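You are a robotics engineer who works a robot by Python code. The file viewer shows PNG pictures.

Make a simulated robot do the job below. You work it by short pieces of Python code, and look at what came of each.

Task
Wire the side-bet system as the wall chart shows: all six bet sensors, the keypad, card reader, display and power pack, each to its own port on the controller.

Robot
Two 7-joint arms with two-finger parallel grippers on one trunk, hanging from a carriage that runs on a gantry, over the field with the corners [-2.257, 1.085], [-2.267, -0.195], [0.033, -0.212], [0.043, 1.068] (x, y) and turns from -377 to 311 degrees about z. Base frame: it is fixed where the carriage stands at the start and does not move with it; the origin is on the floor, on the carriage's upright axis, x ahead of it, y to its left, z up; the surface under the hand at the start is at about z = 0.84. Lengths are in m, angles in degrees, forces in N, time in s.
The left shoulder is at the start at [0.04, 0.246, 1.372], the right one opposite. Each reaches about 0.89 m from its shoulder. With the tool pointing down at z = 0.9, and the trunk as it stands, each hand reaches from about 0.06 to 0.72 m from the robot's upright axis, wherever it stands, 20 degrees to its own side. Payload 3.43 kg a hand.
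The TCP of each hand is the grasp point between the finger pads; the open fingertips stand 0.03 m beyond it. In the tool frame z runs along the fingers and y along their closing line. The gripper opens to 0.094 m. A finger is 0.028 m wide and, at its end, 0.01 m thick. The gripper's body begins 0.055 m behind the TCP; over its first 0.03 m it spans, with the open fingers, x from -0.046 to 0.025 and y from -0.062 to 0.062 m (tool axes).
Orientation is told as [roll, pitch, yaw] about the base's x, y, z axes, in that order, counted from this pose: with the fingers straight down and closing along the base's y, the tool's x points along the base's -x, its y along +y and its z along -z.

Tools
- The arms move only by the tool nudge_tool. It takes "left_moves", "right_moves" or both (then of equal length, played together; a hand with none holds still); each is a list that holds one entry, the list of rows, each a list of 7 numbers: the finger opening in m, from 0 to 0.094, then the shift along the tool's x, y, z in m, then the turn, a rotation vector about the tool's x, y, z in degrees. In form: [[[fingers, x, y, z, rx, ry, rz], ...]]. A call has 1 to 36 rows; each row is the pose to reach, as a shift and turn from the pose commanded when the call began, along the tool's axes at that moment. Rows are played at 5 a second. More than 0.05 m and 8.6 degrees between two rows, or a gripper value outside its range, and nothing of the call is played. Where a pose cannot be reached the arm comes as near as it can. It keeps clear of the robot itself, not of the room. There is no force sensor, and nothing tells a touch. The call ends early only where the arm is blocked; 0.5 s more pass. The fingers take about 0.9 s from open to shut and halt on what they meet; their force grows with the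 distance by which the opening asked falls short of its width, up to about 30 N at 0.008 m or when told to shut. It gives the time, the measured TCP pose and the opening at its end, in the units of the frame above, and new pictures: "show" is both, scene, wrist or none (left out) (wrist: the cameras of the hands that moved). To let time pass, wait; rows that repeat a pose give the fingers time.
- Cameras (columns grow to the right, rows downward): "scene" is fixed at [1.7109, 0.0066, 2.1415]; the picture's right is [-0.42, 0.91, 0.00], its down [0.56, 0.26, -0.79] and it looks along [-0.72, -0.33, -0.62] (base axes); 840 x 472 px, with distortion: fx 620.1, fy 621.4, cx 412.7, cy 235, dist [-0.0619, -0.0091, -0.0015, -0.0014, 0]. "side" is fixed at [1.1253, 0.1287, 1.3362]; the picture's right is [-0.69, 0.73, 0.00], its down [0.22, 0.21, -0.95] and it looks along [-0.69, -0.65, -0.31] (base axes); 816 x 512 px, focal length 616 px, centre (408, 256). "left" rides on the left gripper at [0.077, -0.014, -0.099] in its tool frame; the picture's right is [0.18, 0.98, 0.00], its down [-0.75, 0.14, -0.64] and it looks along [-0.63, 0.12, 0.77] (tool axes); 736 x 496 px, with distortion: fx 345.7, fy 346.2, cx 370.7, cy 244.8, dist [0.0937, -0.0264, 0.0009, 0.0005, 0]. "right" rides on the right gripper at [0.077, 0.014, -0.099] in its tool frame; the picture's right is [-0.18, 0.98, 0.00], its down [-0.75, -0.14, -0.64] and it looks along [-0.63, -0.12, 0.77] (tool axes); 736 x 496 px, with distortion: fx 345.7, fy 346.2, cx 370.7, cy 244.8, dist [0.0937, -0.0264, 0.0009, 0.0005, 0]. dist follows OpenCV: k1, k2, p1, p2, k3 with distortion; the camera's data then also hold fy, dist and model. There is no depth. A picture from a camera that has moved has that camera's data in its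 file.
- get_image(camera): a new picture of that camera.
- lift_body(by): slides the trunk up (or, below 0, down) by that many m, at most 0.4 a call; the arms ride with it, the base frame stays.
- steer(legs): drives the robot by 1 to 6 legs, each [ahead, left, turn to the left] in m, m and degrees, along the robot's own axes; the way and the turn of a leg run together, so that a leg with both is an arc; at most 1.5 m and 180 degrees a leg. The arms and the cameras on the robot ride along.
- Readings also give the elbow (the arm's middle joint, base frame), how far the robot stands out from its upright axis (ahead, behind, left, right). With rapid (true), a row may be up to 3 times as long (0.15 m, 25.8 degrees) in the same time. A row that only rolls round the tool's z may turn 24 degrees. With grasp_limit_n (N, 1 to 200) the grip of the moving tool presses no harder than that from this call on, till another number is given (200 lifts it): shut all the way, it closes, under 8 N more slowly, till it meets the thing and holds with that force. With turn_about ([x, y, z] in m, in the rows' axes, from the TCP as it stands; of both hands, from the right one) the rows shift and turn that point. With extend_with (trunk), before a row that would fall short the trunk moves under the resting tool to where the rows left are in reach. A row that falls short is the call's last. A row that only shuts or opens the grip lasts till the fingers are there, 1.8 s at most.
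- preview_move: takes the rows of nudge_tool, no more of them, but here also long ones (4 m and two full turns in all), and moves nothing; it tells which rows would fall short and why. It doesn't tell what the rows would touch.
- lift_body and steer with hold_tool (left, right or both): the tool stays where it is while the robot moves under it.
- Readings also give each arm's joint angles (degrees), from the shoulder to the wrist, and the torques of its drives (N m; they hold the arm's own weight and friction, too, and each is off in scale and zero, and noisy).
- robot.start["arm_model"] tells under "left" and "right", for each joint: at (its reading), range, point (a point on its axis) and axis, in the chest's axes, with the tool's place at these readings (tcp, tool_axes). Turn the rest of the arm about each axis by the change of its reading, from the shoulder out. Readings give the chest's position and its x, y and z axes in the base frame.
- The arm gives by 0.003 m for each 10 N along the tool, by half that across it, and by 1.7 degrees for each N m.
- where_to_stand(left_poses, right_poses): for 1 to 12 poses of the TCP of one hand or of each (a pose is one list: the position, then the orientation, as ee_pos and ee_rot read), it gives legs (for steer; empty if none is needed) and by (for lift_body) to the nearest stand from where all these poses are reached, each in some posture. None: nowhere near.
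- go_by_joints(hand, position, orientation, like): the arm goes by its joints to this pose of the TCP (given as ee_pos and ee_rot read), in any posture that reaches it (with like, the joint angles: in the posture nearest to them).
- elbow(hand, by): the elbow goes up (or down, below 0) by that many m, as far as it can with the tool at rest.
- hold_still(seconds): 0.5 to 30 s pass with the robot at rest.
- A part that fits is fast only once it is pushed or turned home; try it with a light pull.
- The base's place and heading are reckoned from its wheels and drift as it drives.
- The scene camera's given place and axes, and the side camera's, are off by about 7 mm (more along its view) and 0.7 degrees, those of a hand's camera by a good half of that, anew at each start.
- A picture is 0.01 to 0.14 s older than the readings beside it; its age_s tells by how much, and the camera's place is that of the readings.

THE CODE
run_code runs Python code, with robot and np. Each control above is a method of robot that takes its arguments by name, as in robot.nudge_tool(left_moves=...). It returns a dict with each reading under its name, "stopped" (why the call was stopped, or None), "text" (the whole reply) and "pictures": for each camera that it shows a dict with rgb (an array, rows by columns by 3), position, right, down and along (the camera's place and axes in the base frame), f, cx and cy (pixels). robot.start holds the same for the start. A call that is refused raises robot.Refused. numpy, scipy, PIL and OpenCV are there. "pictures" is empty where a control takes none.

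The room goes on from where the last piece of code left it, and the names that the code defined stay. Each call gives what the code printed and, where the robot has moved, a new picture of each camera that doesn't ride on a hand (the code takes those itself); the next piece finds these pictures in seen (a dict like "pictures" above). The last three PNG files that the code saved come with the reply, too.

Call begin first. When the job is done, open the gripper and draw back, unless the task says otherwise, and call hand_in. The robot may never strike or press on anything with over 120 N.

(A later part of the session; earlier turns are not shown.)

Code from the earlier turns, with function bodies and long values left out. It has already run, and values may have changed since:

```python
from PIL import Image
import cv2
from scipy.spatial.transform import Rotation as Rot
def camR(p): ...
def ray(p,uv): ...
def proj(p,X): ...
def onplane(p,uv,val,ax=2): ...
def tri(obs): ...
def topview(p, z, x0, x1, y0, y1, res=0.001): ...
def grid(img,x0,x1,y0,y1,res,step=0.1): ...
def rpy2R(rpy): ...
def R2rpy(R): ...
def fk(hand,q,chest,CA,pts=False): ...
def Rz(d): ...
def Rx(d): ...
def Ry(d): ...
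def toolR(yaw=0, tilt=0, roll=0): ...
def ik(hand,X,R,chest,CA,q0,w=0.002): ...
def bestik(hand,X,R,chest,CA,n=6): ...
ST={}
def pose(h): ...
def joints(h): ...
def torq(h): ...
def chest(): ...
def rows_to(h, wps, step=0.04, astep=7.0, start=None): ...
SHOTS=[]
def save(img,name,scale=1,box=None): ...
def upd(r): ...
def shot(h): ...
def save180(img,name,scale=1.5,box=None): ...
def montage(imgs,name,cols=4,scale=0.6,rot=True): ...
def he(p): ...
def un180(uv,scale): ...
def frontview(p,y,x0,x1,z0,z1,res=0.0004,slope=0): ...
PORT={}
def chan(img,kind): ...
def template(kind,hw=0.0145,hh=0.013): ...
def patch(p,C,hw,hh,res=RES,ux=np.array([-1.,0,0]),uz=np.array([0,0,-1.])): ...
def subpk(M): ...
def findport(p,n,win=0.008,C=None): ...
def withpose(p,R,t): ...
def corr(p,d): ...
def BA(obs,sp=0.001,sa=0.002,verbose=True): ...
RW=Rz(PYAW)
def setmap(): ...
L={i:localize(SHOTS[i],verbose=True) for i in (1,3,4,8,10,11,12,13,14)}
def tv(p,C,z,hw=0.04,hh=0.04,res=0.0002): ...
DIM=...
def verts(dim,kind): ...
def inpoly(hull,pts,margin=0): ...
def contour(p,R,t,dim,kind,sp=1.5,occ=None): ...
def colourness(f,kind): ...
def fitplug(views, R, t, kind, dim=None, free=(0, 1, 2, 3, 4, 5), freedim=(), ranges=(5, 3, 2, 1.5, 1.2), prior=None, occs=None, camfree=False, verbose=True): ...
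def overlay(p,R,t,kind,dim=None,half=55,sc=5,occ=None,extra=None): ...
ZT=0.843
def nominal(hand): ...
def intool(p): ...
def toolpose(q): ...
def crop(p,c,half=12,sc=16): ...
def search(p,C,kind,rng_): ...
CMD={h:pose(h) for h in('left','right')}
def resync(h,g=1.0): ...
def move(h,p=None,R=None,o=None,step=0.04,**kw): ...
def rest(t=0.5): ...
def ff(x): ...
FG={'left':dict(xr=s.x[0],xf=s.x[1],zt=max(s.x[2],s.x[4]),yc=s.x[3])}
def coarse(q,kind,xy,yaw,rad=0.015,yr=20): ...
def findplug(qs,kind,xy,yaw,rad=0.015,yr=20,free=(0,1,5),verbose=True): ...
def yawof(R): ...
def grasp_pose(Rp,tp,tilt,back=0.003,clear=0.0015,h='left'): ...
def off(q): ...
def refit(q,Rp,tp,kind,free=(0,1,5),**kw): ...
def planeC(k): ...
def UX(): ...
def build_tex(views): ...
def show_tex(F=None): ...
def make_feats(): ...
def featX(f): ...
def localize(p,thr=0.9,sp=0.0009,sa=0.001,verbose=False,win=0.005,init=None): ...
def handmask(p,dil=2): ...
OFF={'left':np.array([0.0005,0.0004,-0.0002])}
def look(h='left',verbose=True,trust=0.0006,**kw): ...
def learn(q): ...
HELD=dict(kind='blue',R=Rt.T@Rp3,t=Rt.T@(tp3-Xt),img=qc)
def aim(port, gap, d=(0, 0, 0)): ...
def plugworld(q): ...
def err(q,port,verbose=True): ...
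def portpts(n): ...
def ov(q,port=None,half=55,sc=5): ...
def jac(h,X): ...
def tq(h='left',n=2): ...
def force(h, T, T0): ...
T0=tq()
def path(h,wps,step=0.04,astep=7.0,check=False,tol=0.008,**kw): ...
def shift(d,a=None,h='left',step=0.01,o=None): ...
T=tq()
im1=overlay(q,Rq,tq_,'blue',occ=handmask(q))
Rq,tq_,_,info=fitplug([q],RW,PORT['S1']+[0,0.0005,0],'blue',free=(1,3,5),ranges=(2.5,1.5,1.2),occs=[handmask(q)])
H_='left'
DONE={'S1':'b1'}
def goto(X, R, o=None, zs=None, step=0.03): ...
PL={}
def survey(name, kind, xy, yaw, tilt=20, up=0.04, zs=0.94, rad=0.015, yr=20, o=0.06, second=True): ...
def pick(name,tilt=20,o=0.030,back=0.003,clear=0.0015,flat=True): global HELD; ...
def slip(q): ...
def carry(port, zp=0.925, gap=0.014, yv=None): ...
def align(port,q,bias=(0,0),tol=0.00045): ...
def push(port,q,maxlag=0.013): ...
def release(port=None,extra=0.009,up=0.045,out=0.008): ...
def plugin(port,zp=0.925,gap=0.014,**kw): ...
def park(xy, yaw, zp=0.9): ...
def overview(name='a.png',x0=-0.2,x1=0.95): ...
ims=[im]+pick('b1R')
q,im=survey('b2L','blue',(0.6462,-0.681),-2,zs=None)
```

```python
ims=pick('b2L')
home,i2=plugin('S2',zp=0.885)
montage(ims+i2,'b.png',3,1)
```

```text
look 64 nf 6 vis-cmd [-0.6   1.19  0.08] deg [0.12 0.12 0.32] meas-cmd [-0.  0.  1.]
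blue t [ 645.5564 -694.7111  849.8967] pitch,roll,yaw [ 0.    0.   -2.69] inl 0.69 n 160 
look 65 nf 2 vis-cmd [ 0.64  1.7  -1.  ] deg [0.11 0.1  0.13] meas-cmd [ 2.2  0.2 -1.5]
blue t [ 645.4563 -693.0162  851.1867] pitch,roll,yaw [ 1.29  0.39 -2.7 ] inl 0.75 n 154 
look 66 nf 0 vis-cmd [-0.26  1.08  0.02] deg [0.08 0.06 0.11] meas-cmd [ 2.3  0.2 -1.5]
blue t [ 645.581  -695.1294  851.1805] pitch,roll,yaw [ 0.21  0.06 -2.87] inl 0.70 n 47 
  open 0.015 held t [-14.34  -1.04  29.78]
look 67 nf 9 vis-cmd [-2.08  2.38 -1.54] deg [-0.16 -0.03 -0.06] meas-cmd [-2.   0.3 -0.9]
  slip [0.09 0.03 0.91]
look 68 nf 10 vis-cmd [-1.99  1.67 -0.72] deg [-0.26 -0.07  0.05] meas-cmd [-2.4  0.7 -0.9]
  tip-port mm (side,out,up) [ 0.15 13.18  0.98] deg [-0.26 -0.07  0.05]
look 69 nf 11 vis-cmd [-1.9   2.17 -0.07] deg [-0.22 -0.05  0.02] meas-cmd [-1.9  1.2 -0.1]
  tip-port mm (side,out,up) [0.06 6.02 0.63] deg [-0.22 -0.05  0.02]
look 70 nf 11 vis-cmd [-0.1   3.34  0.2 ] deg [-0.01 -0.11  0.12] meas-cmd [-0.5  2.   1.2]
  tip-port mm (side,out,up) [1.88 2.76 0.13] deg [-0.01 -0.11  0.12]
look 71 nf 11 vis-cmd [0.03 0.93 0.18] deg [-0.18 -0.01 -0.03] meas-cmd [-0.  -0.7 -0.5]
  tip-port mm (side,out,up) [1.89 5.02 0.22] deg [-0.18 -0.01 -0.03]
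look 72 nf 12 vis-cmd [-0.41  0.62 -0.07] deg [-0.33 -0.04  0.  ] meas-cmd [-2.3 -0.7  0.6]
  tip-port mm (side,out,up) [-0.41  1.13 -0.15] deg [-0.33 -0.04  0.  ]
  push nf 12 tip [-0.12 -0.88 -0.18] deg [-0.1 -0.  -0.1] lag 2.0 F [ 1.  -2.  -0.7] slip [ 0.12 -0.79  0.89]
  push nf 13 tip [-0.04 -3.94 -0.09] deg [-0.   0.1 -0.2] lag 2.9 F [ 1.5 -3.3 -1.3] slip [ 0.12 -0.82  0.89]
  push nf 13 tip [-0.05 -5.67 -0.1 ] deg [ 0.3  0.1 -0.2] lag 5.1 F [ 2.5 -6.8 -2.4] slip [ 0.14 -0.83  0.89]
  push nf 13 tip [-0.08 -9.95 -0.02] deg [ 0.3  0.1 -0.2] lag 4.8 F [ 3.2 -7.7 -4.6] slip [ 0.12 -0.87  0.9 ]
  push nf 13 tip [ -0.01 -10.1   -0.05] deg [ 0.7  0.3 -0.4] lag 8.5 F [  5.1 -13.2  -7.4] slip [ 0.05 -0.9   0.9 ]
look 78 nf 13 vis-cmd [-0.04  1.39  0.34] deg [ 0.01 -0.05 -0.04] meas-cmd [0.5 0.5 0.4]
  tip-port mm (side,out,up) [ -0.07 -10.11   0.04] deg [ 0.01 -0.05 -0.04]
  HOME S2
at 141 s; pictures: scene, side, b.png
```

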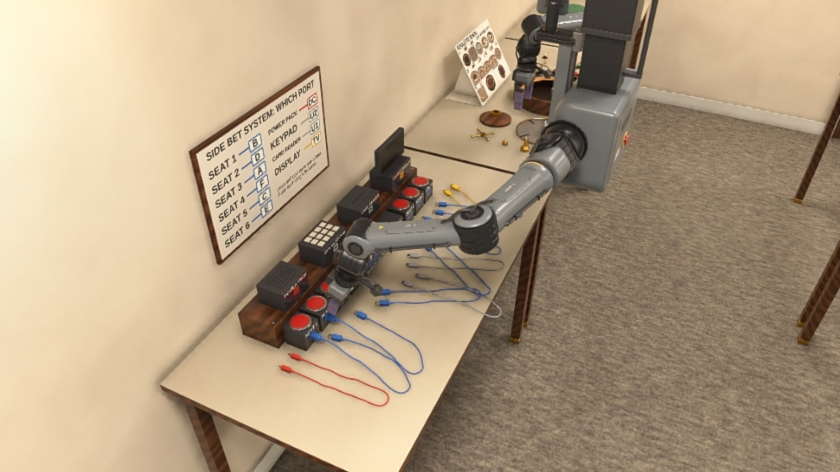

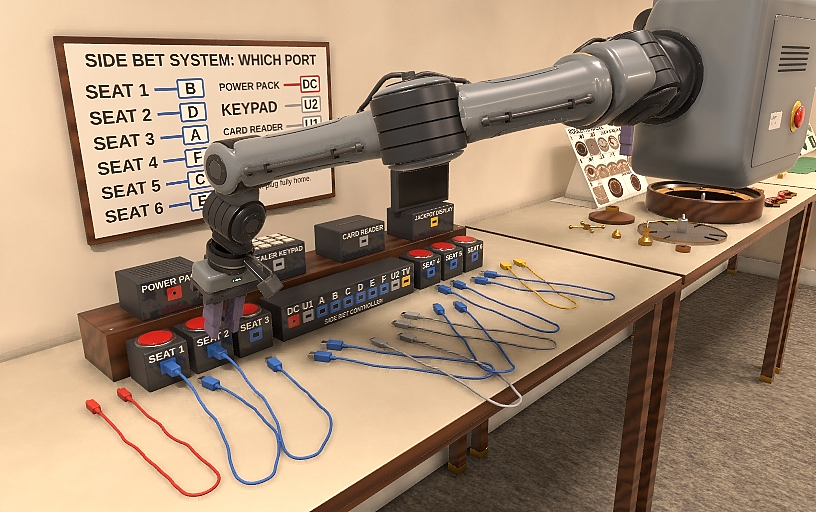

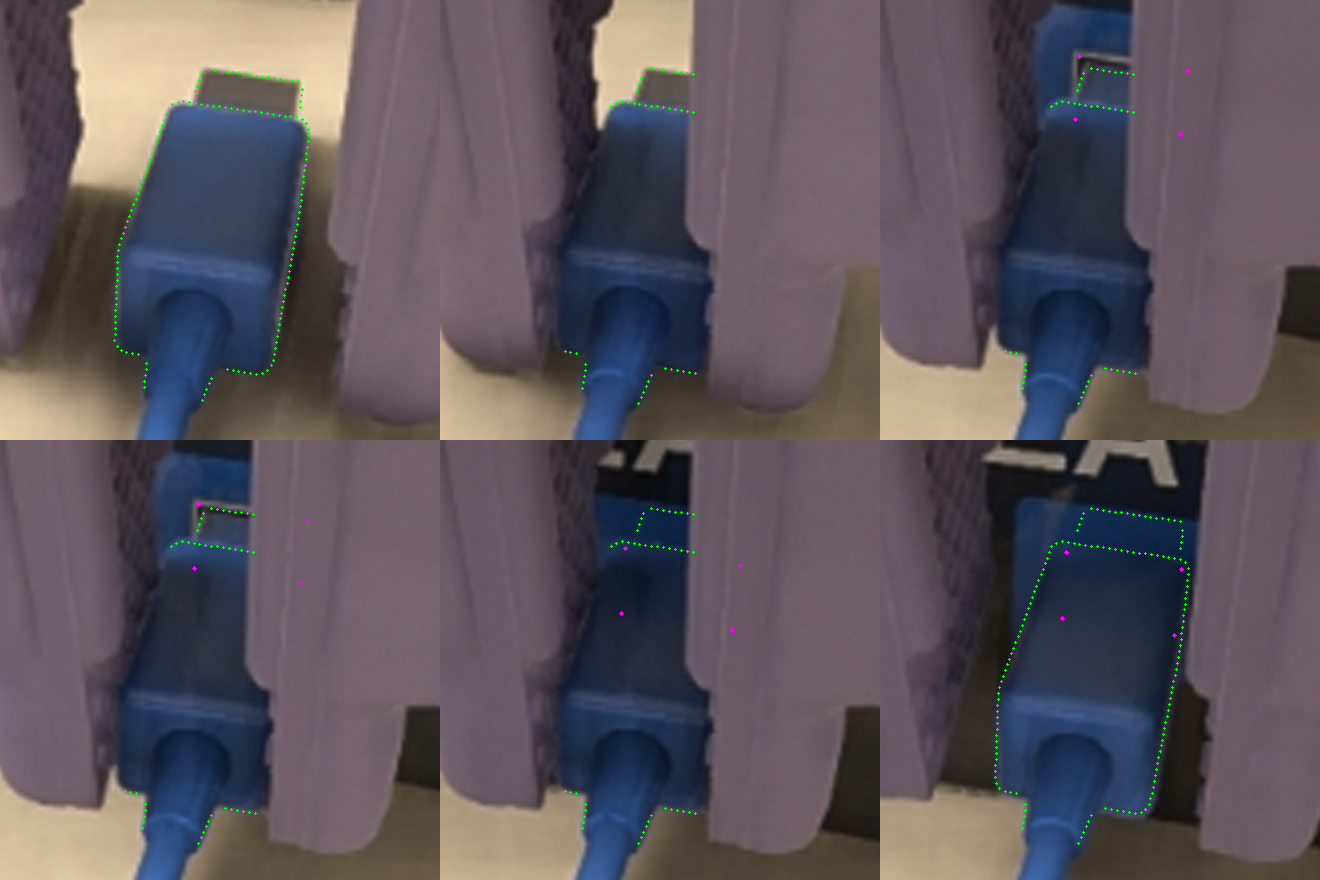

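```python
def lin(f,kind):
    r,g,b=f[...,0],f[...,1],f[...,2]
    return {'blue':b-r,'red':r-g*1.15,'yellow':(r+g)/2-b*1.3,'grey':b-r*0.8-0*g}[kind]
def search(p,C,kind,rng_):
    s=np.arange(-rng_-1.5,rng_+1.51,0.25);f=p['rgb'].astype(np.float32);pr=0
    for tg in(-0.7,0,0.7):
        pts=C[:,None,3:5]+C[:,None,5:7]*s[None,:,None]+tg*np.c_[-C[:,6],C[:,5]][:,None,:]
        pr=pr+cv2.remap(f,pts[...,0].astype(np.float32),pts[...,1].astype(np.float32),cv2.INTER_CUBIC,borderMode=cv2.BORDER_REPLICATE)/3
    ss=s[6:-6];isb=(C[:,7]!=1)[:,None]
    d1=np.linalg.norm(pr[:,4:]-pr[:,:-4],axis=2)[:,4:-4]
    cn=lin(pr,kind);d2=np.maximum((cn[:,:-8]-cn[:,8:])[:,2:-2],0)*(2.0 if kind=='grey' else 1.0)
    d=np.where(isb,d2,d1)
    sc_=d**0.7*np.exp(-0.5*(ss/(rng_*0.8))**2)
    pk=np.zeros_like(d,bool);pk[:,1:-1]=(d[:,1:-1]>=d[:,2:])&(d[:,1:-1]>d[:,:-2])
    sc_=sc_*pk;j=np.clip(sc_.argmax(1),1,d.shape[1]-2);ii=np.arange(len(j))
    a,b,c=d[ii,j-1],d[ii,j],d[ii,j+1];o=ss[j]+0.25*np.clip(0.5*(a-c)/(a-2*b+c-1e-9),-1,1)
    w=np.clip((b-5)/20,0,1)*(sc_[ii,j]>0)
    return C[:,3:5]+C[:,5:7]*o[:,None],w
for i in (22,23,24,25,26,3,1,4):
    L[i]=localize(SHOTS[i])
vs=[L[i] for i in (22,23,24,25,3,26)]
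R_,t_,dm,info=fitplug(vs,Rz(29.85),np.array([0.4913,-0.6697,0.8497]),'blue',free=(0,1,2,5),freedim=range(8),ranges=(3,2,1.5,1.2),camfree=True,occs=[handmask(v) for v in vs])
dmb=dm
for i,t0,yw in [(35,(0.7415,-0.6598,0.8497),5.3),(34,(0.7415,-0.6598,0.8497),5.3),(55,(0.6455,-0.695,0.8497),-2.7),(64,(0.6455,-0.695,0.8497),-2.7),(65,(0.6455,-0.695,0.8497),-2.7),(56,(0.6985,-0.667,0.8497),16),(57,(0.6985,-0.667,0.8497),16),(58,(0.6985,-0.667,0.8497),16)]:
    print(i,L[i]['nf'],end=' ');fitplug([L[i]],Rz(yw),np.array(t0),'blue',dim=dmb,free=(0,1,2,5),ranges=(2.5,1.5,1.2),occs=[handmask(L[i])])
vs=[L[i] for i in (25,26,1,24)]
R_,t_,dm,info=fitplug(vs,Rz(14.5),np.array([0.336,-0.647,0.848]),'grey',dim=np.array([15.8,10,27.5,11.8,4.4,10,3.6,2.2,11.5])/1000,free=(0,1,2,5),ranges=(5,3),camfree=True,occs=[handmask(v) for v in vs])
R_,t_,dm,info=fitplug(vs,R_,t_,'grey',dim=dm,free=(0,1,2,5),freedim=(0,1,2,3,5,6,7),ranges=(3,2,1.5,1.2),camfree=True,occs=[handmask(v) for v in vs])
ims=[overlay(v,R_,t_,'grey',dm,sc=4) for v in info['views']];DIM['grey']=dm
vs=[L[i] for i in (25,24,26,1,4)]
R_,t_,info=findplug(vs,'grey',(0.421,-0.609),-4,free=(0,1,2,5))
R_,t_,dm2,info=fitplug(vs,R_,t_,'grey',dim=dm,free=(0,1,2,3,5),freedim=(0,1,2,3,4,5,6,7),ranges=(3,2,1.5,1.2),camfree=True,occs=[handmask(v) for v in vs])
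montage(ims+[overlay(v,R_,t_,'grey',dm2,sc=4) for v in info['views']][:4],'b.png',4,1)
```

```text
blue t [ 491.3021 -669.8482  849.5444] pitch,roll,yaw [ 0.    0.   29.93] inl 0.94 n 1043 ('dim', array([15.5603, 13.384 , 27.2596, 11.8536,  7.6557, 11.4447,  3.8831,  2.4724, 11.5   ]))
35 0 blue t [ 741.5326 -661.5897  848.4261] pitch,roll,yaw [0.   0.   5.69] inl 0.77 n 151 
34 4 blue t [ 742.0246 -660.2309  849.2232] pitch,roll,yaw [0.   0.   5.37] inl 0.81 n 158 
55 14 blue t [ 645.737  -695.5201  849.3262] pitch,roll,yaw [ 0.    0.   -2.48] inl 0.96 n 158 
64 6 blue t [ 645.7668 -695.4687  849.3423] pitch,roll,yaw [ 0.    0.   -2.44] inl 0.82 n 158 
65 2 blue t [ 645.6165 -695.4565  849.4838] pitch,roll,yaw [ 0.    0.   -2.76] inl 0.77 n 155 
56 8 blue t [ 699.0004 -667.5595  849.1376] pitch,roll,yaw [ 0.   0.  16.3] inl 0.88 n 158 
57 5 blue t [ 699.1869 -667.3146  849.4588] pitch,roll,yaw [ 0.   0.  16.2] inl 0.88 n 156 
58 3 blue t [ 698.4996 -667.9428  849.3681] pitch,roll,yaw [ 0.    0.   16.13] inl 0.85 n 154 
grey t [ 335.9616 -646.9376  849.9193] pitch,roll,yaw [ 0.    0.   14.93] inl 0.55 n 606 
grey t [ 336.2735 -648.5481  849.3259] pitch,roll,yaw [ 0.    0.   14.78] inl 0.73 n 586 ('dim', array([16.2372,  8.9539, 26.315 , 11.6216,  4.4   ,  8.5371,  3.6204,  2.3626, 11.5   ]))
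grey t [ 416.8526 -621.3865  852.4765] pitch,roll,yaw [ 0.    0.   -3.01] inl 0.71 n 1046 
grey t [ 417.6712 -622.2161  850.7327] pitch,roll,yaw [ 0.8  -0.   -2.47] inl 0.66 n 1032 ('dim', array([16.4579,  8.8834, 26.747 , 12.0405,  3.7621,  8.8278,  3.7589,  2.4165, 11.5   ]))
at 141 s; pictures: b.png
```

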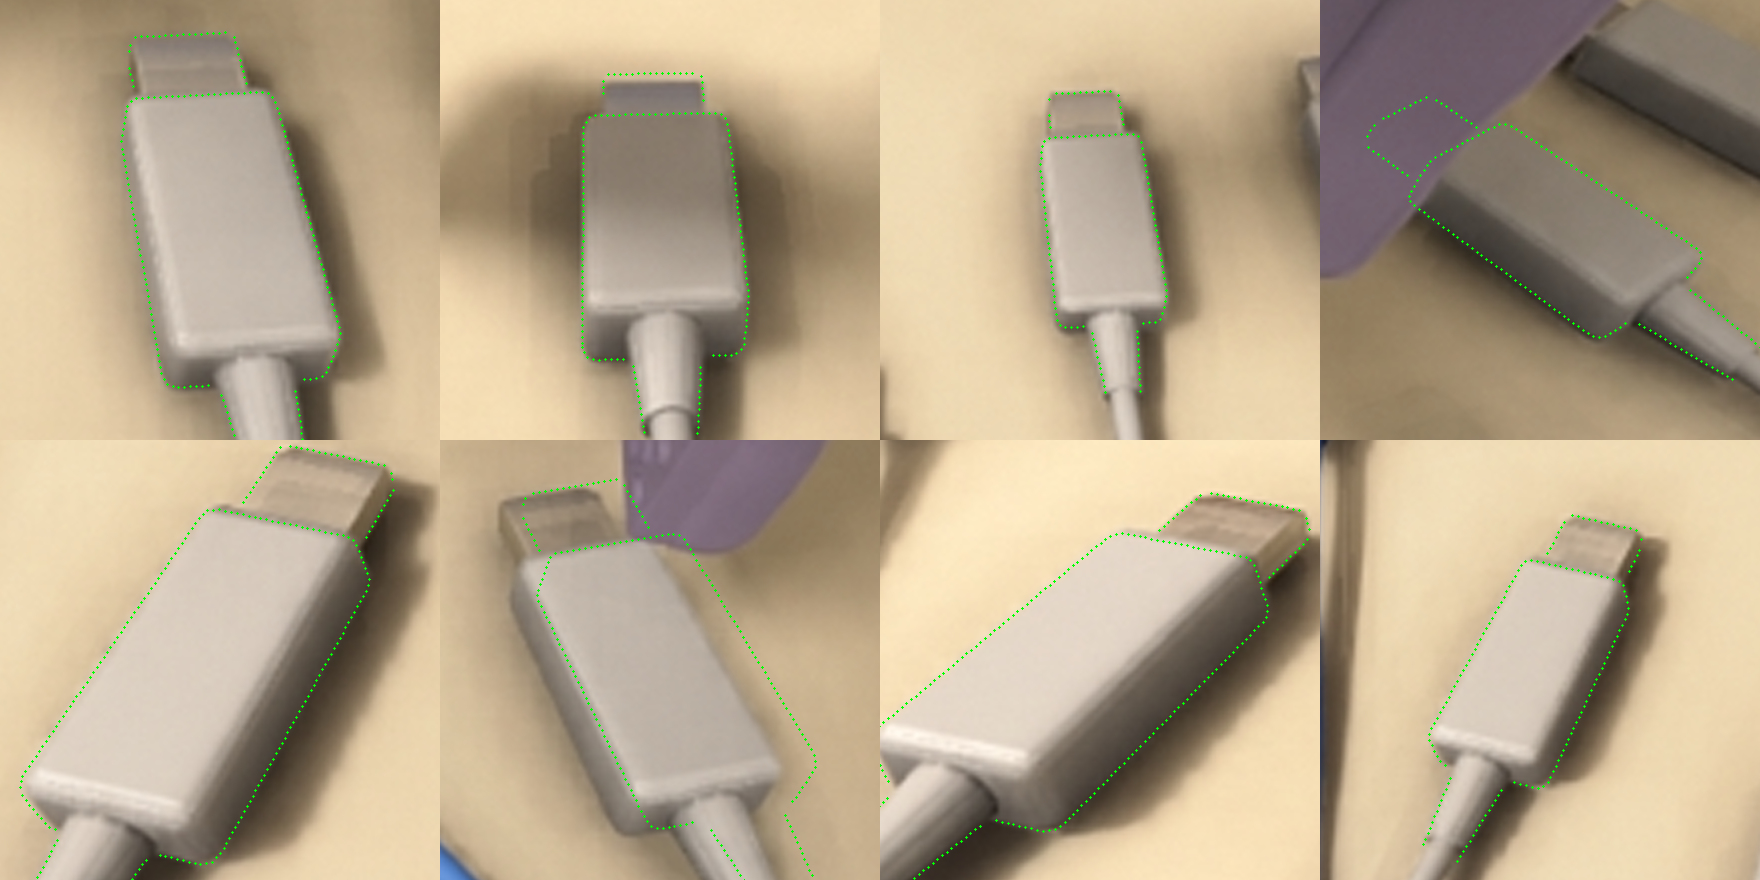

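```python
DIM['blue']=dmb.copy();ZT=0.8424
def pick(name,tilt=20,o=0.030,back=0.003,clear=0.0018,flat=True):
    global HELD
    P_=PL[name];kind=P_['kind'];Rp,tp=P_['R'],P_['t'];X,R=grasp_pose(Rp,tp,tilt,back,clear)
    r=path(H_,[(X-OFF[H_]+[0,0,0.032],R,o,0.02),(X-OFF[H_]+[0,0,0.032],R,o),(X-OFF[H_]+[0,0,0.016],R,o,0.01)]);rest();q=look();learn(q)
    if r.get('bad'): raise RuntimeError('hover failed')
    R1,t1,_,info=refit(q,Rp,tp,kind)
    if info['inl']>0.4 and np.linalg.norm(t1-tp)<0.004: Rp,tp=R1,t1
    else: print('  refit doubtful')
    X,R=grasp_pose(Rp,tp,tilt,back,clear)
    r=move(H_,X-OFF[H_],R,step=0.006);rest();qb=look();learn(qb)
    if r.get('bad') or pose(H_)[0][2]-CMD[H_][0][2]>0.004: raise RuntimeError('descent hindered')
    pr=[0.003,0.003,0.0002 if qb['nf']>=3 else 0.0005,0.004,0.004,0.1] if flat else [0.003,0.003,0.002,0.1,0.1,0.1]
    R2,t2,_,info=refit(qb,Rp,tp,kind,free=range(6),prior=pr)
    move(H_,o=0.0);rest();p=shot(H_);p['cmd']=CMD[H_];qc=localize(p,init=withpose(p,camR(qb),qb['position']),sp=0.00015,sa=0.0005);L[p['id']]=qc
    Xt,Rt=toolpose(qc);Xb,Rb=toolpose(qb)
    pit=0 if flat else Rot.from_matrix(Rz(-yawof(R2))@R2).as_euler('xyz',degrees=True)[0]
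    tl=np.degrees(np.arcsin(-Rb[2,0]))
    Rh=toolR(0,tl).T@Rx(pit)
    th=Rb.T@(t2-Xb);th[1]=FG[H_]['yc']-0.0002
    R3,t3,_,info=fitplug([qc],Rt@Rh,Xt+Rt@th,kind,free=range(6),ranges=(2.5,1.5,1.2),occs=[handmask(qc)],prior=[0.0002,0.0005,0.00008 if flat else 0.001,0.002 if flat else 0.05,0.001,0.002])
    HELD=dict(kind=kind,R=Rt.T@R3,t=Rt.T@(t3-Xt),img=qc,name=name,tilt=tilt)
    print('  open',ST[H_+'_opening'],'held t',(HELD['t']*1000).round(2),'before',(th*1000).round(2))
    if abs(ST[H_+'_opening']-DIM[kind][0])>0.003: raise RuntimeError('odd grip')
    return [overlay(qb,R2,t2,kind,occ=handmask(qb),sc=4),ov(qc,sc=4)]
def show(ims,q=None,cols=5):
    montage([cv2.resize(i,(400,400)) for i in ims],'b.png',min(cols,len(ims)),0.9)
    if q is not None: save180(q,'a.png',1.5)
q,im=survey('b2R','blue',(0.603,-0.674),-13)
ims=[im]+pick('b2R')
ims.append(park((0.629,-0.69),0))
q,im=survey('b3L','blue',(0.528,-0.64),25,zs=0.92)
show(ims+[im],q)
```

```text
look 80 nf 30 vis-cmd [-1.95  0.93  0.37] deg [-0.35  0.1  -0.09] meas-cmd [-1.3 -0.5  0.9]
blue t [ 599.5618 -688.3615  849.292 ] pitch,roll,yaw [ 0.    0.   -9.08] inl 0.97 n 159 
blue t [ 599.6267 -687.8868  849.8231] pitch,roll,yaw [-0.   -0.04 -9.06] inl 0.94 n 159 
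look 81 nf 14 vis-cmd [0.6  1.78 0.62] deg [ 0.1   0.27 -0.05] meas-cmd [0.  0.6 1.4]
blue t [ 599.562  -688.4694  849.292 ] pitch,roll,yaw [ 0.    0.   -9.08] inl 0.95 n 156 
look 82 nf 8 vis-cmd [-0.91  0.41  0.73] deg [ 0.03  0.27 -0.1 ] meas-cmd [-1.  -1.2  0.9]
blue t [ 599.6417 -688.602   849.2247] pitch,roll,yaw [-0.17 -0.28 -9.19] inl 0.74 n 160 
blue t [ 598.1648 -688.3137  849.364 ] pitch,roll,yaw [-0.02  0.27 -9.1 ] inl 0.96 n 53 
  open 0.015 held t [-11.93  -0.75  30.82] before [-11.97  -0.92  30.89]
look 84 nf 4 vis-cmd [-1.24  1.2  -0.71] deg [ 0.03 -0.02  0.03] meas-cmd [ 0.   0.3 -0.7]
look 85 nf 1 vis-cmd [-0.3   0.82 -0.56] deg [-0.04 -0.08 -0.03] meas-cmd [ 0.5 -1.2 -0.7]
look 87 nf 14 vis-cmd [ 1.9   0.19 -0.21] deg [ 0.14 -0.09 -0.01] meas-cmd [ 0.7 -1.1 -0.7]
blue t [ 533.9168 -650.5238  849.292 ] pitch,roll,yaw [ 0.   0.  28.4] inl 0.93 n 165 
blue t [ 533.6081 -649.9693  849.9746] pitch,roll,yaw [ 0.17 -0.18 28.43] inl 0.92 n 165
at 157 s; pictures: scene, side, b.png, a.png
```

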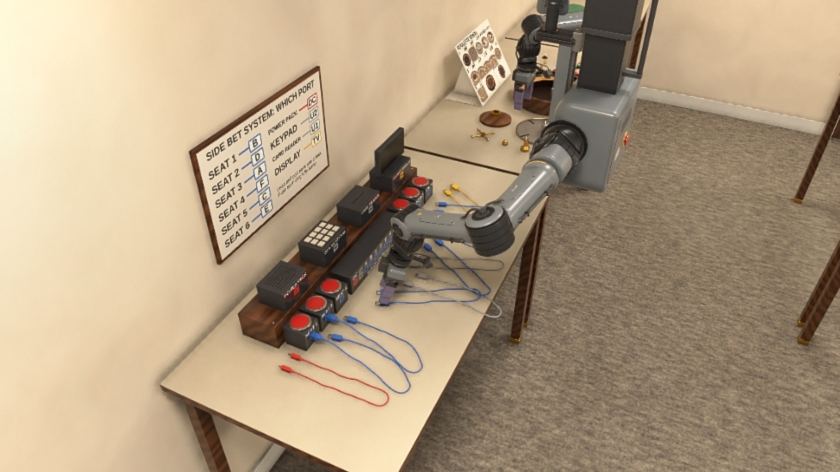

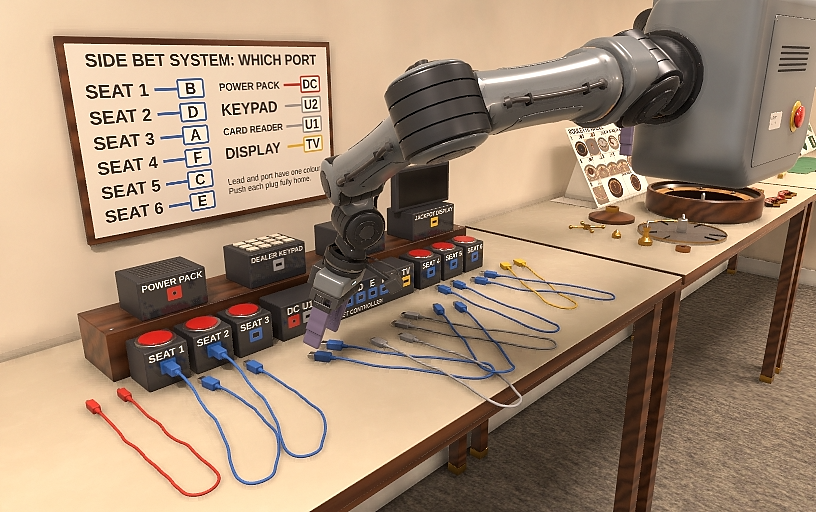

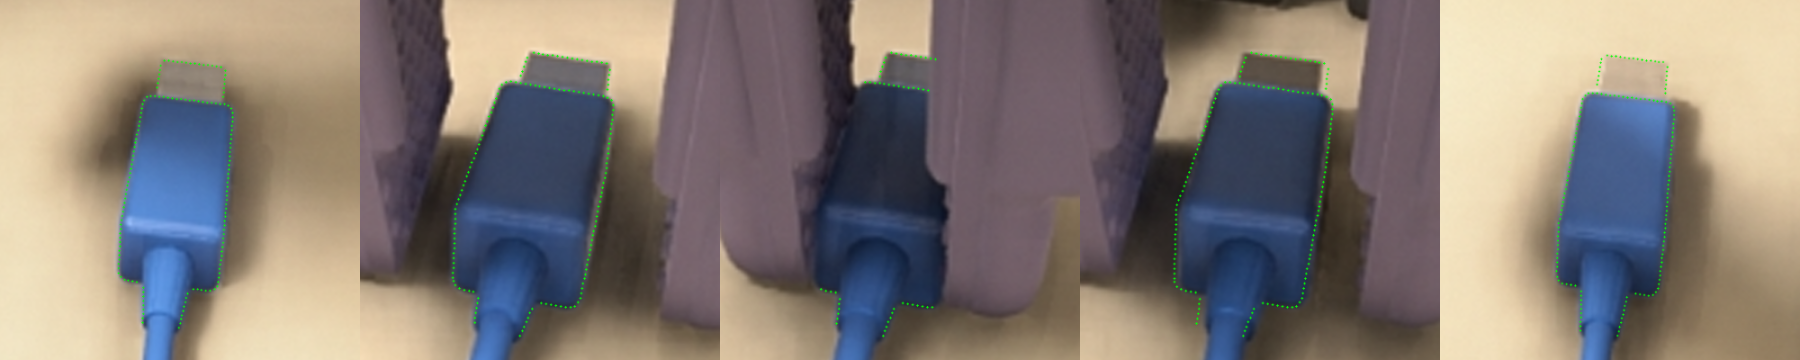

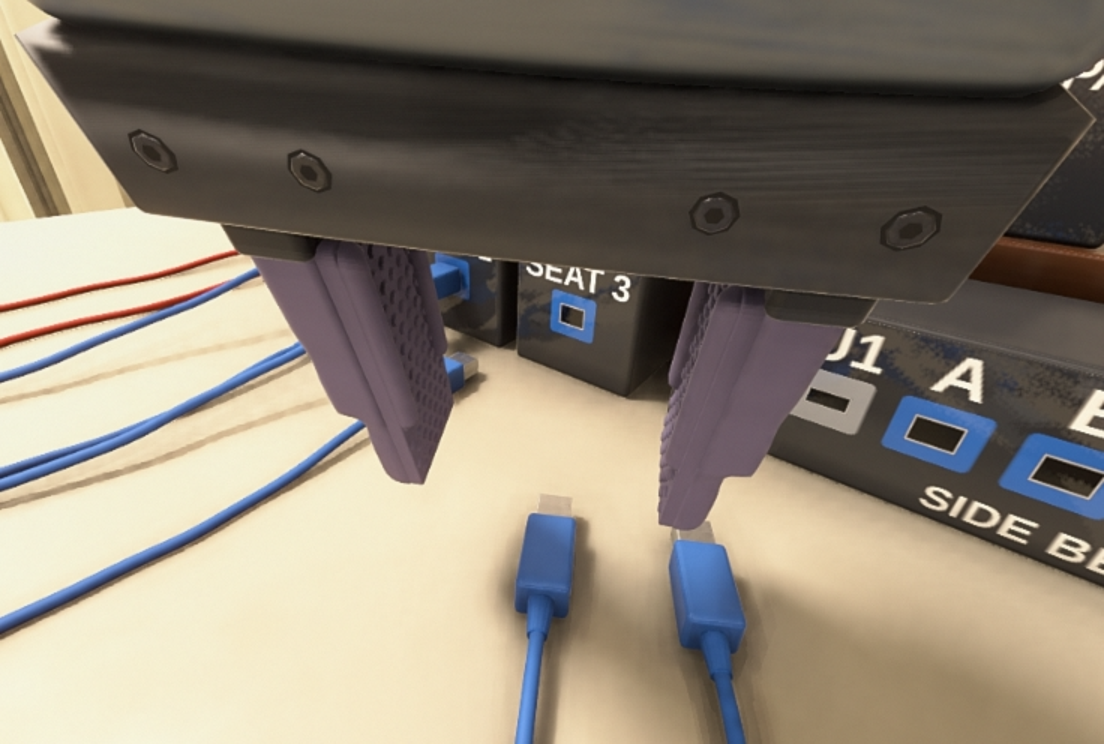

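```python
ims=pick('b3L')
home,i2=plugin('S3',zp=0.882)
show(ims+i2,None,6)
overview()
```

```text
look 88 nf 11 vis-cmd [0.42 0.79 0.76] deg [ 0.15 -0.1   0.13] meas-cmd [-1.  -0.6  1. ]
blue t [ 533.9724 -650.5861  849.292 ] pitch,roll,yaw [ 0.   0.  28.5] inl 0.77 n 155 
look 89 nf 4 vis-cmd [0.59 1.02 1.35] deg [ 0.19 -0.14 -0.01] meas-cmd [-0.3 -0.8  1.4]
blue t [ 533.8254 -651.254   849.3562] pitch,roll,yaw [-0.06  0.03 28.16] inl 0.79 n 156 
blue t [ 534.3067 -650.8767  849.4328] pitch,roll,yaw [-0.   -0.2  28.16] inl 0.92 n 52 
  open 0.0153 held t [-13.78  -0.93  31.87] before [-13.9   -0.92  31.92]
look 91 nf 21 vis-cmd [-1.22  0.22 -0.5 ] deg [-0.11  0.25  0.19] meas-cmd [-0.7 -0.7 -0. ]
  slip [-0.12  0.04  0.9 ]
look 92 nf 20 vis-cmd [-1.05  0.24  0.12] deg [-0.27  0.25  0.18] meas-cmd [-1.7 -1.3 -1.5]
  tip-port mm (side,out,up) [ 0.18 13.91  0.79] deg [-0.27  0.25  0.18]
look 93 nf 17 vis-cmd [-0.82 -0.29 -0.09] deg [-0.15  0.25  0.19] meas-cmd [-1.5 -0.5 -0.1]
  tip-port mm (side,out,up) [ 0.24  5.02 -0.28] deg [-0.15  0.25  0.19]
look 94 nf 17 vis-cmd [-0.81  1.   -0.5 ] deg [-0.17  0.24  0.21] meas-cmd [-1.2 -0.1 -0.5]
  tip-port mm (side,out,up) [ 0.01  2.78 -0.4 ] deg [-0.17  0.24  0.21]
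  push nf 18 tip [ 0.05 -1.89 -0.  ] deg [ 0.   0.3 -0. ] lag 1.0 F [ 1.6 -2.3 -1.2] slip [-0.06 -0.05  0.91]
  push nf 17 tip [ 0.06 -4.99  0.02] deg [0.  0.3 0. ] lag 1.9 F [ 1.3 -2.5 -0.9] slip [-0.08 -0.03  0.91]
  push nf 17 tip [ 0.06 -6.76 -0.02] deg [ 0.1  0.4 -0. ] lag 4.1 F [ 2.6 -7.  -4.7] slip [-0.05 -0.04  0.91]
  push nf 15 tip [  0.07 -11.11  -0.05] deg [ 0.2  0.4 -0. ] lag 3.7 F [ 3.  -6.5 -4.5] slip [-0.06 -0.04  0.91]
  push nf 15 tip [  0.06 -11.48  -0.08] deg [ 0.3  0.4 -0.1] lag 7.3 F [  3.  -11.1  -6.2] slip [-0.05 -0.05  0.91]
look 100 nf 15 vis-cmd [-0.6   1.75 -0.07] deg [-0.16  0.17 -0.11] meas-cmd [-0.7  1.1  0. ]
  tip-port mm (side,out,up) [  0.06 -11.45   0.03] deg [-0.16  0.17 -0.11]
  HOME S3
at 178 s; pictures: scene, side, a.png
```

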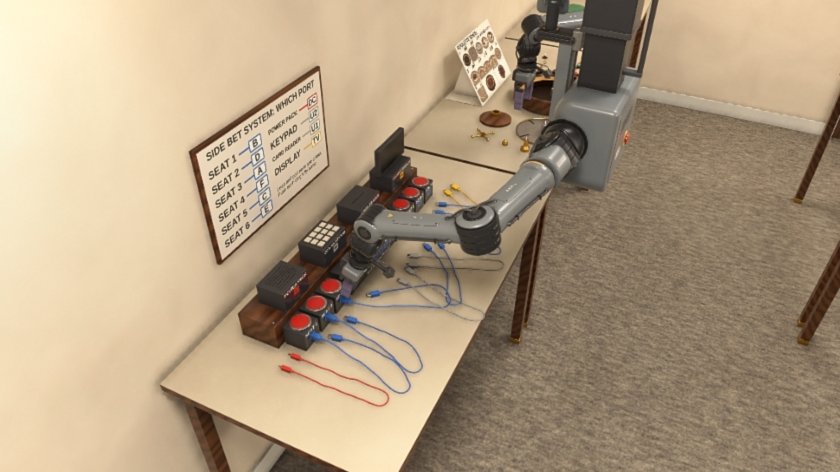

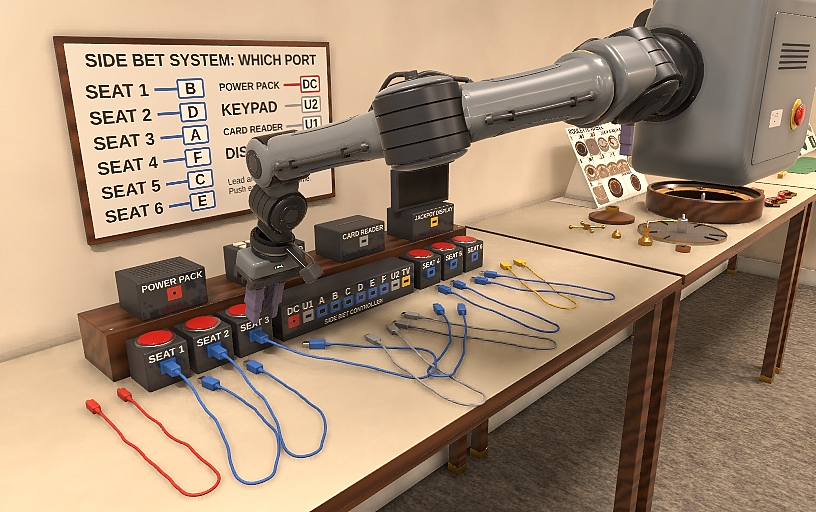

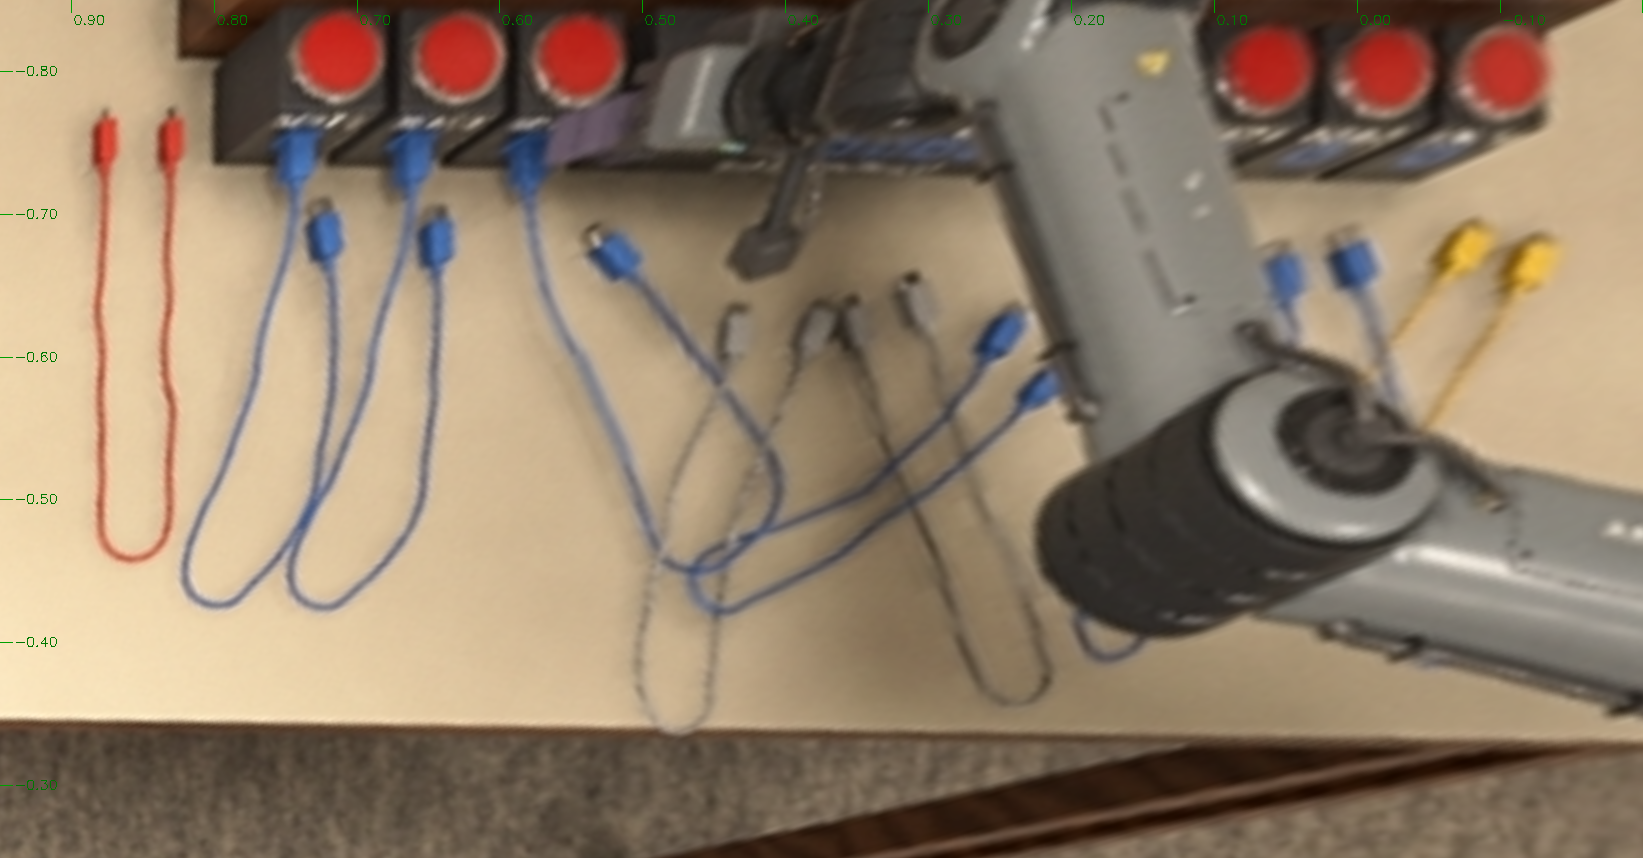

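```python
def mosaic(qs,x0,x1,y0,y1,res=0.0004,z=0.848,name='a.png'):
    xs=np.arange(x1,x0,-res);ys=np.arange(y0,y1,res);XX,YY=np.meshgrid(xs,ys);P_=np.c_[XX.ravel(),YY.ravel(),np.full(XX.size,z)]
    out=np.zeros(XX.shape+(3,),np.uint8);best=np.zeros(XX.shape)
    for q in qs:
        uv=proj(q,P_).astype(np.float32);u,v=uv[:,0].reshape(XX.shape),uv[:,1].reshape(XX.shape)
        im=cv2.remap(q['rgb'],u,v,cv2.INTER_CUBIC);ok=cv2.remap((~handmask(q,4)).astype(np.float32),u,v,cv2.INTER_LINEAR)>0.99
        d=P_-q['position'];w=(ok*(np.abs(d[:,2])/np.linalg.norm(d,axis=1)**3).reshape(XX.shape))
        m=w>best;out[m]=im[m];best[m]=w[m]
    Image.fromarray(grid(out,x0,x1,y0,y1,res,0.05)).save(name)
qs=[]
for X,o in [([0.50,-0.56,0.99],(0,-5,0)),([0.36,-0.58,0.99],(0,-5,0)),([0.25,-0.60,0.99],(-10,0,0))]:
    goto(X,toolR(*o),0.094,0.99);qs.append(look());print(joints('left'))
mosaic(qs,0.08,0.72,-0.76,-0.36)
save180(qs[1],'b.png',2)
```

```text
look 104 nf 0 vis-cmd [-1.1   0.63 -0.48] deg [-0.03 -0.11 -0.08] meas-cmd [-1.9  0.4 -2.1]
[ 100.2   86.6 -111.5  113.   -83.7   -1.5  118.7]
look 105 nf 13 vis-cmd [ 1.05  2.44 -1.4 ] deg [-0.01 -0.03  0.01] meas-cmd [ 1.6 -0.4 -0.4]
[  95.2   68.9 -107.4  122.   -81.2   -0.9  145. ]
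look 106 nf 35 vis-cmd [ 2.45  1.12 -1.31] deg [0.07 0.22 0.07] meas-cmd [2.  0.2 0.3]
[ 100.2   50.9 -113.   124.3  -73.9   -2.9  154.3]
at 185 s; pictures: scene, side, a.png, b.png
```

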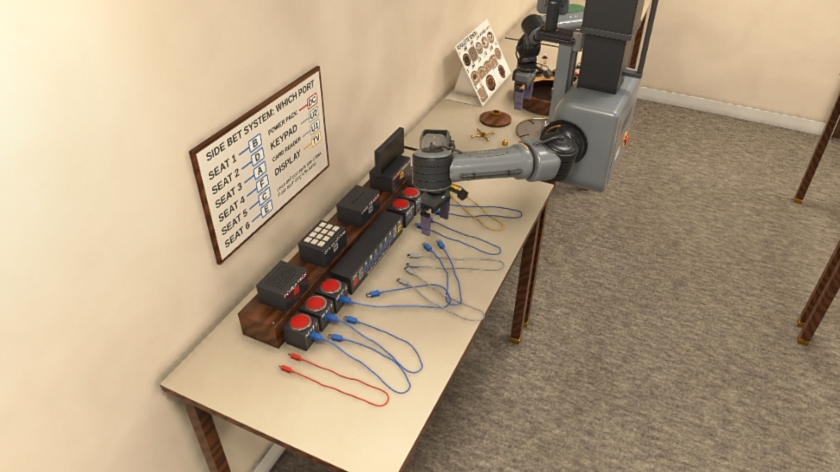

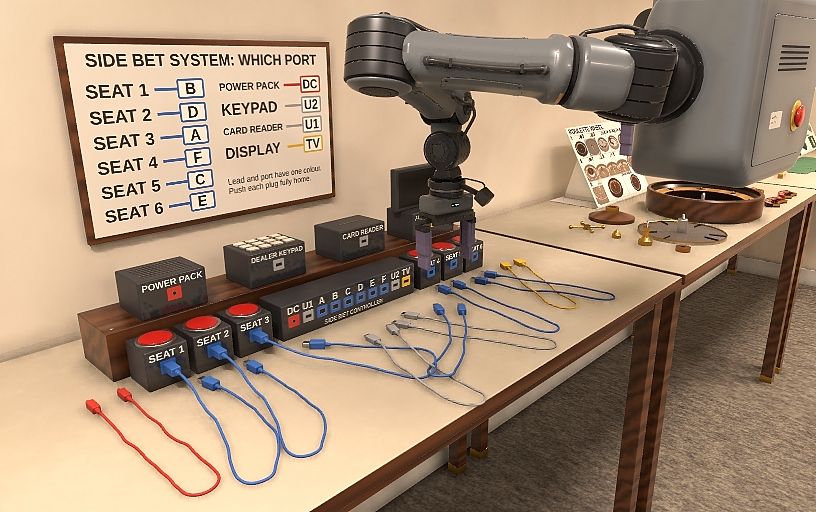

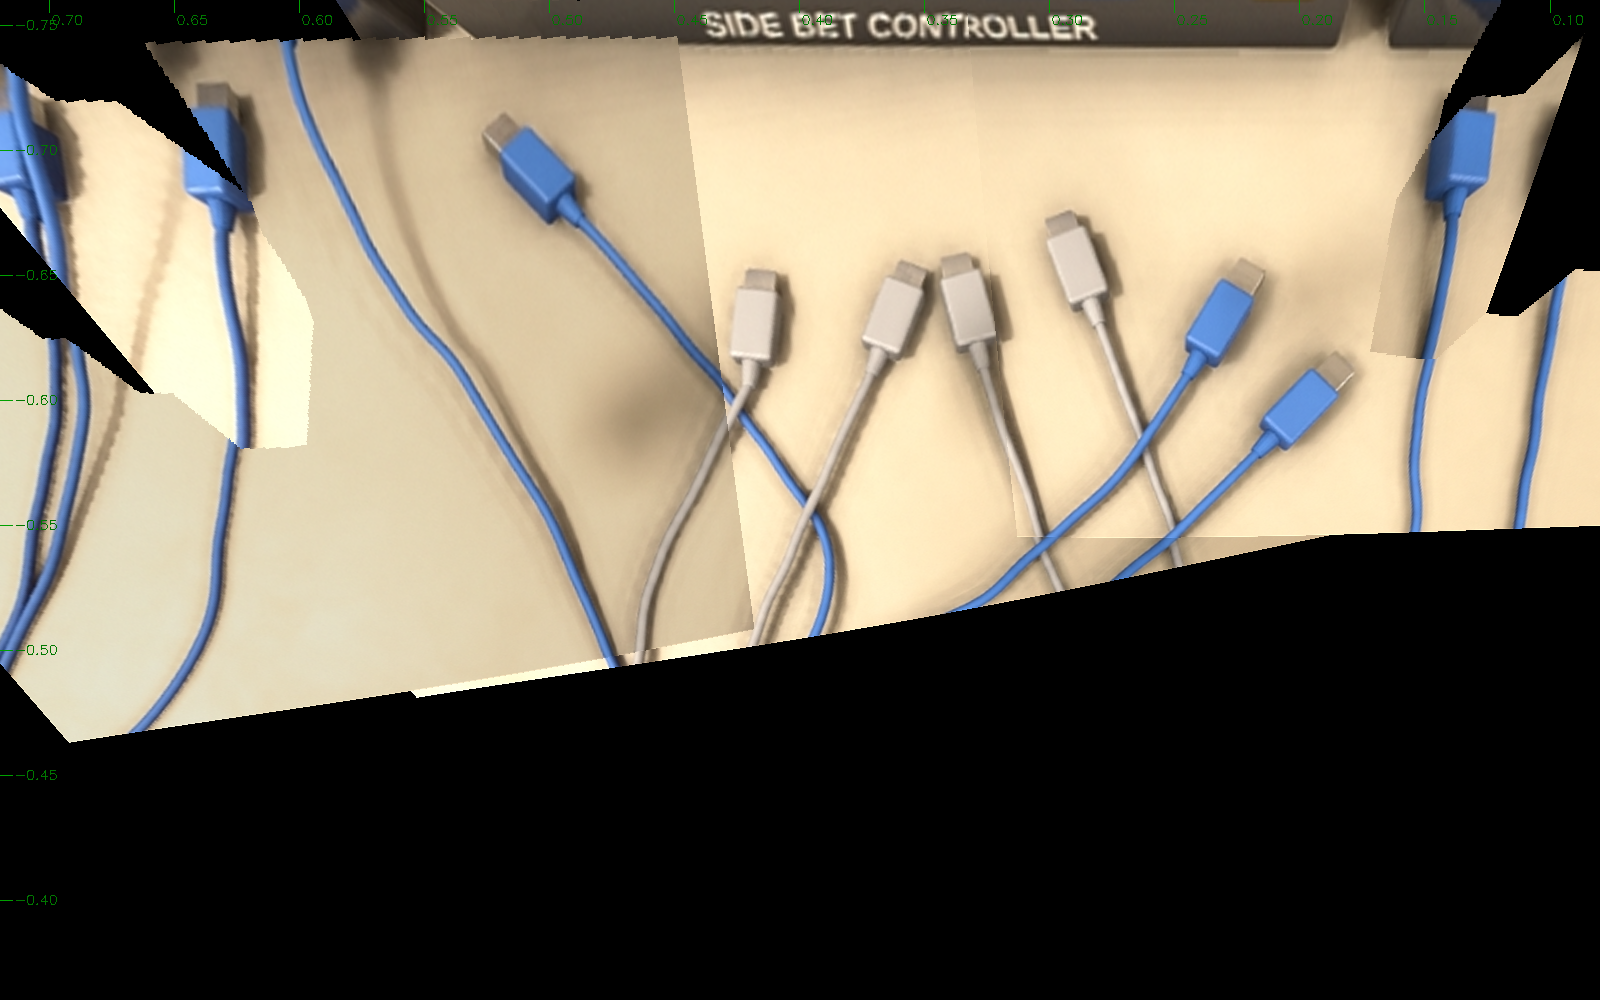

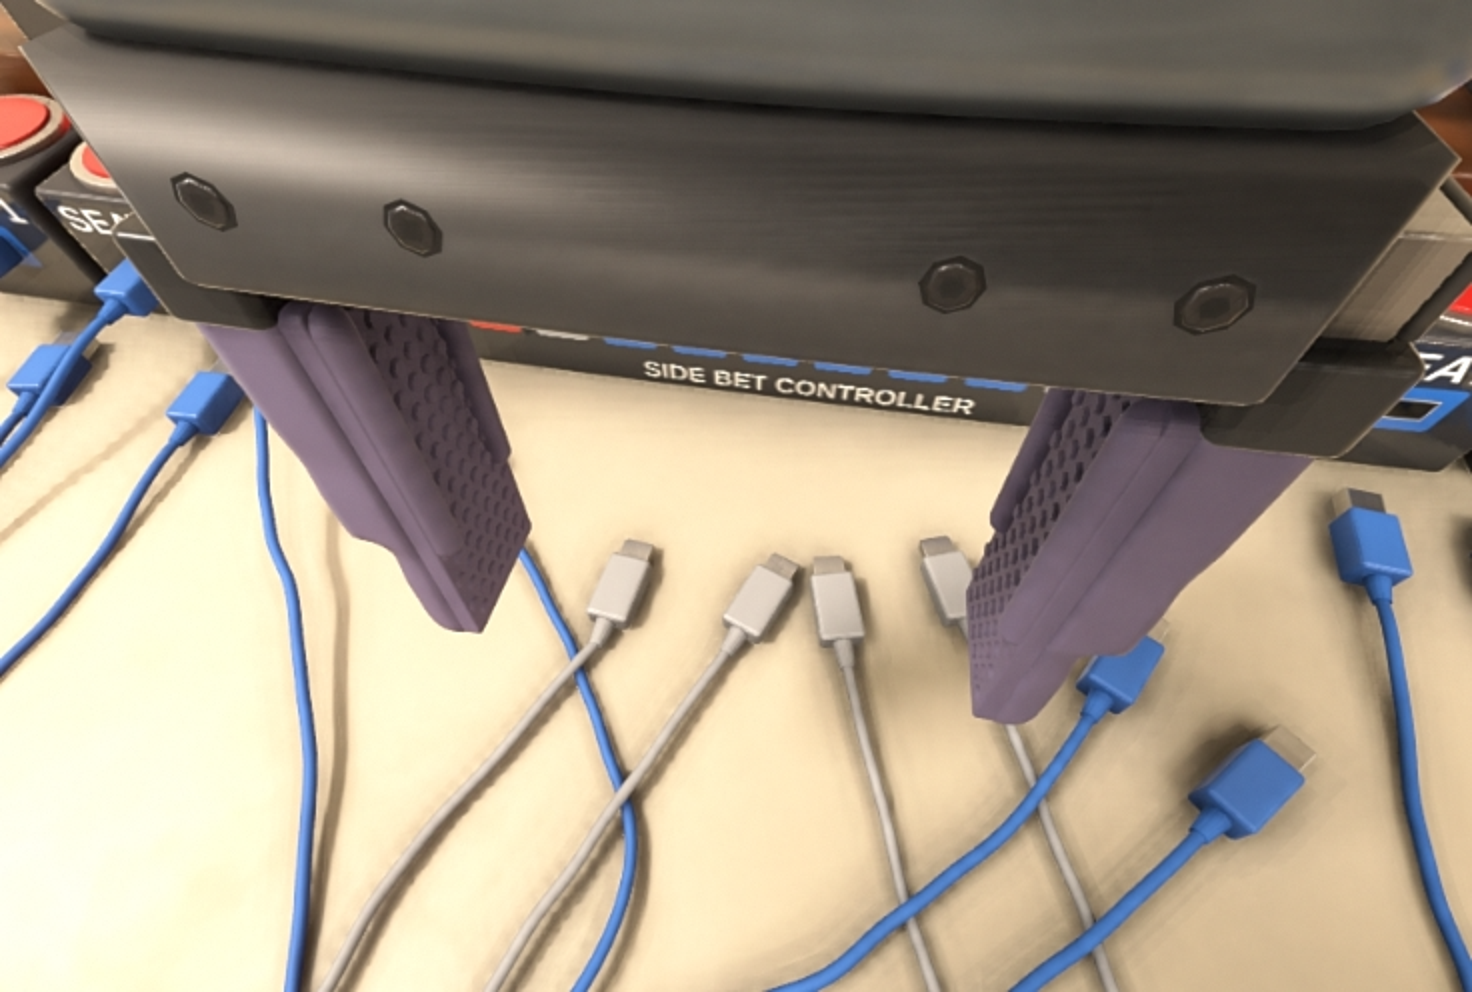

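```python
GV=[]
c=np.array([0.29,-0.653,0.847])
for yw,tl,dist in [(-65,30,0.055),(-35,38,0.06),(15,30,0.05),(5,5,0.05)]:
    R=toolR(yw,tl);X=c+np.array([0,0,dist+0.012])+Rz(yw)@np.array([0,-0.012 if tl>10 else -0.03,0])
    print(X)
    goto(X,R,0.094,0.93);GV.append(look());print(joints('left'))
def cropw(q,X,half=50,sc=9):
    c=proj(q,X);M=np.array([[-sc,0,(c[0]+half)*sc],[0,-sc,(c[1]+half)*sc]],float)
    return cv2.warpAffine(q['rgb'],M,(2*half*sc,2*half*sc),flags=cv2.INTER_CUBIC),M
cr=[cropw(q,c,60,7) for q in GV]
montage([x[0] for x in cr],'a.png',2,1,False)
```

```text
[ 0.2791 -0.6581  0.914 ]
look 107 nf 31 vis-cmd [-3.65  0.56  0.31] deg [-0.18 -0.23 -0.1 ] meas-cmd [-0.4 -0.6  0. ]
[  88.1   68.3 -119.1  112.9  -33.7   -0.8   65.9]
[ 0.2831 -0.6628  0.919 ]
look 108 nf 37 vis-cmd [-2.47 -1.31  1.18] deg [0.06 0.14 0.23] meas-cmd [-0.2 -0.1  0.2]
[  83.9   73.7 -120.7  121.7  -17.9  -21.9   85.7]
[ 0.2931 -0.6646  0.909 ]
look 109 nf 31 vis-cmd [ 1.34 -0.48 -0.45] deg [-0.28  0.07 -0.27] meas-cmd [-0.5 -0.5 -1.3]
[  83.9   54.9 -114.   120.8  -58.9  -47.1  166.3]
[ 0.2926 -0.6829  0.909 ]
look 110 nf 24 vis-cmd [ 0.46  0.81 -2.15] deg [-0.19 -0.03  0.38] meas-cmd [ 0.7 -0.6 -1.9]
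[  85.6   50.6 -108.6  103.9  -66.6  -12.3  149.6]
at 196 s; pictures: scene, side, a.png
```

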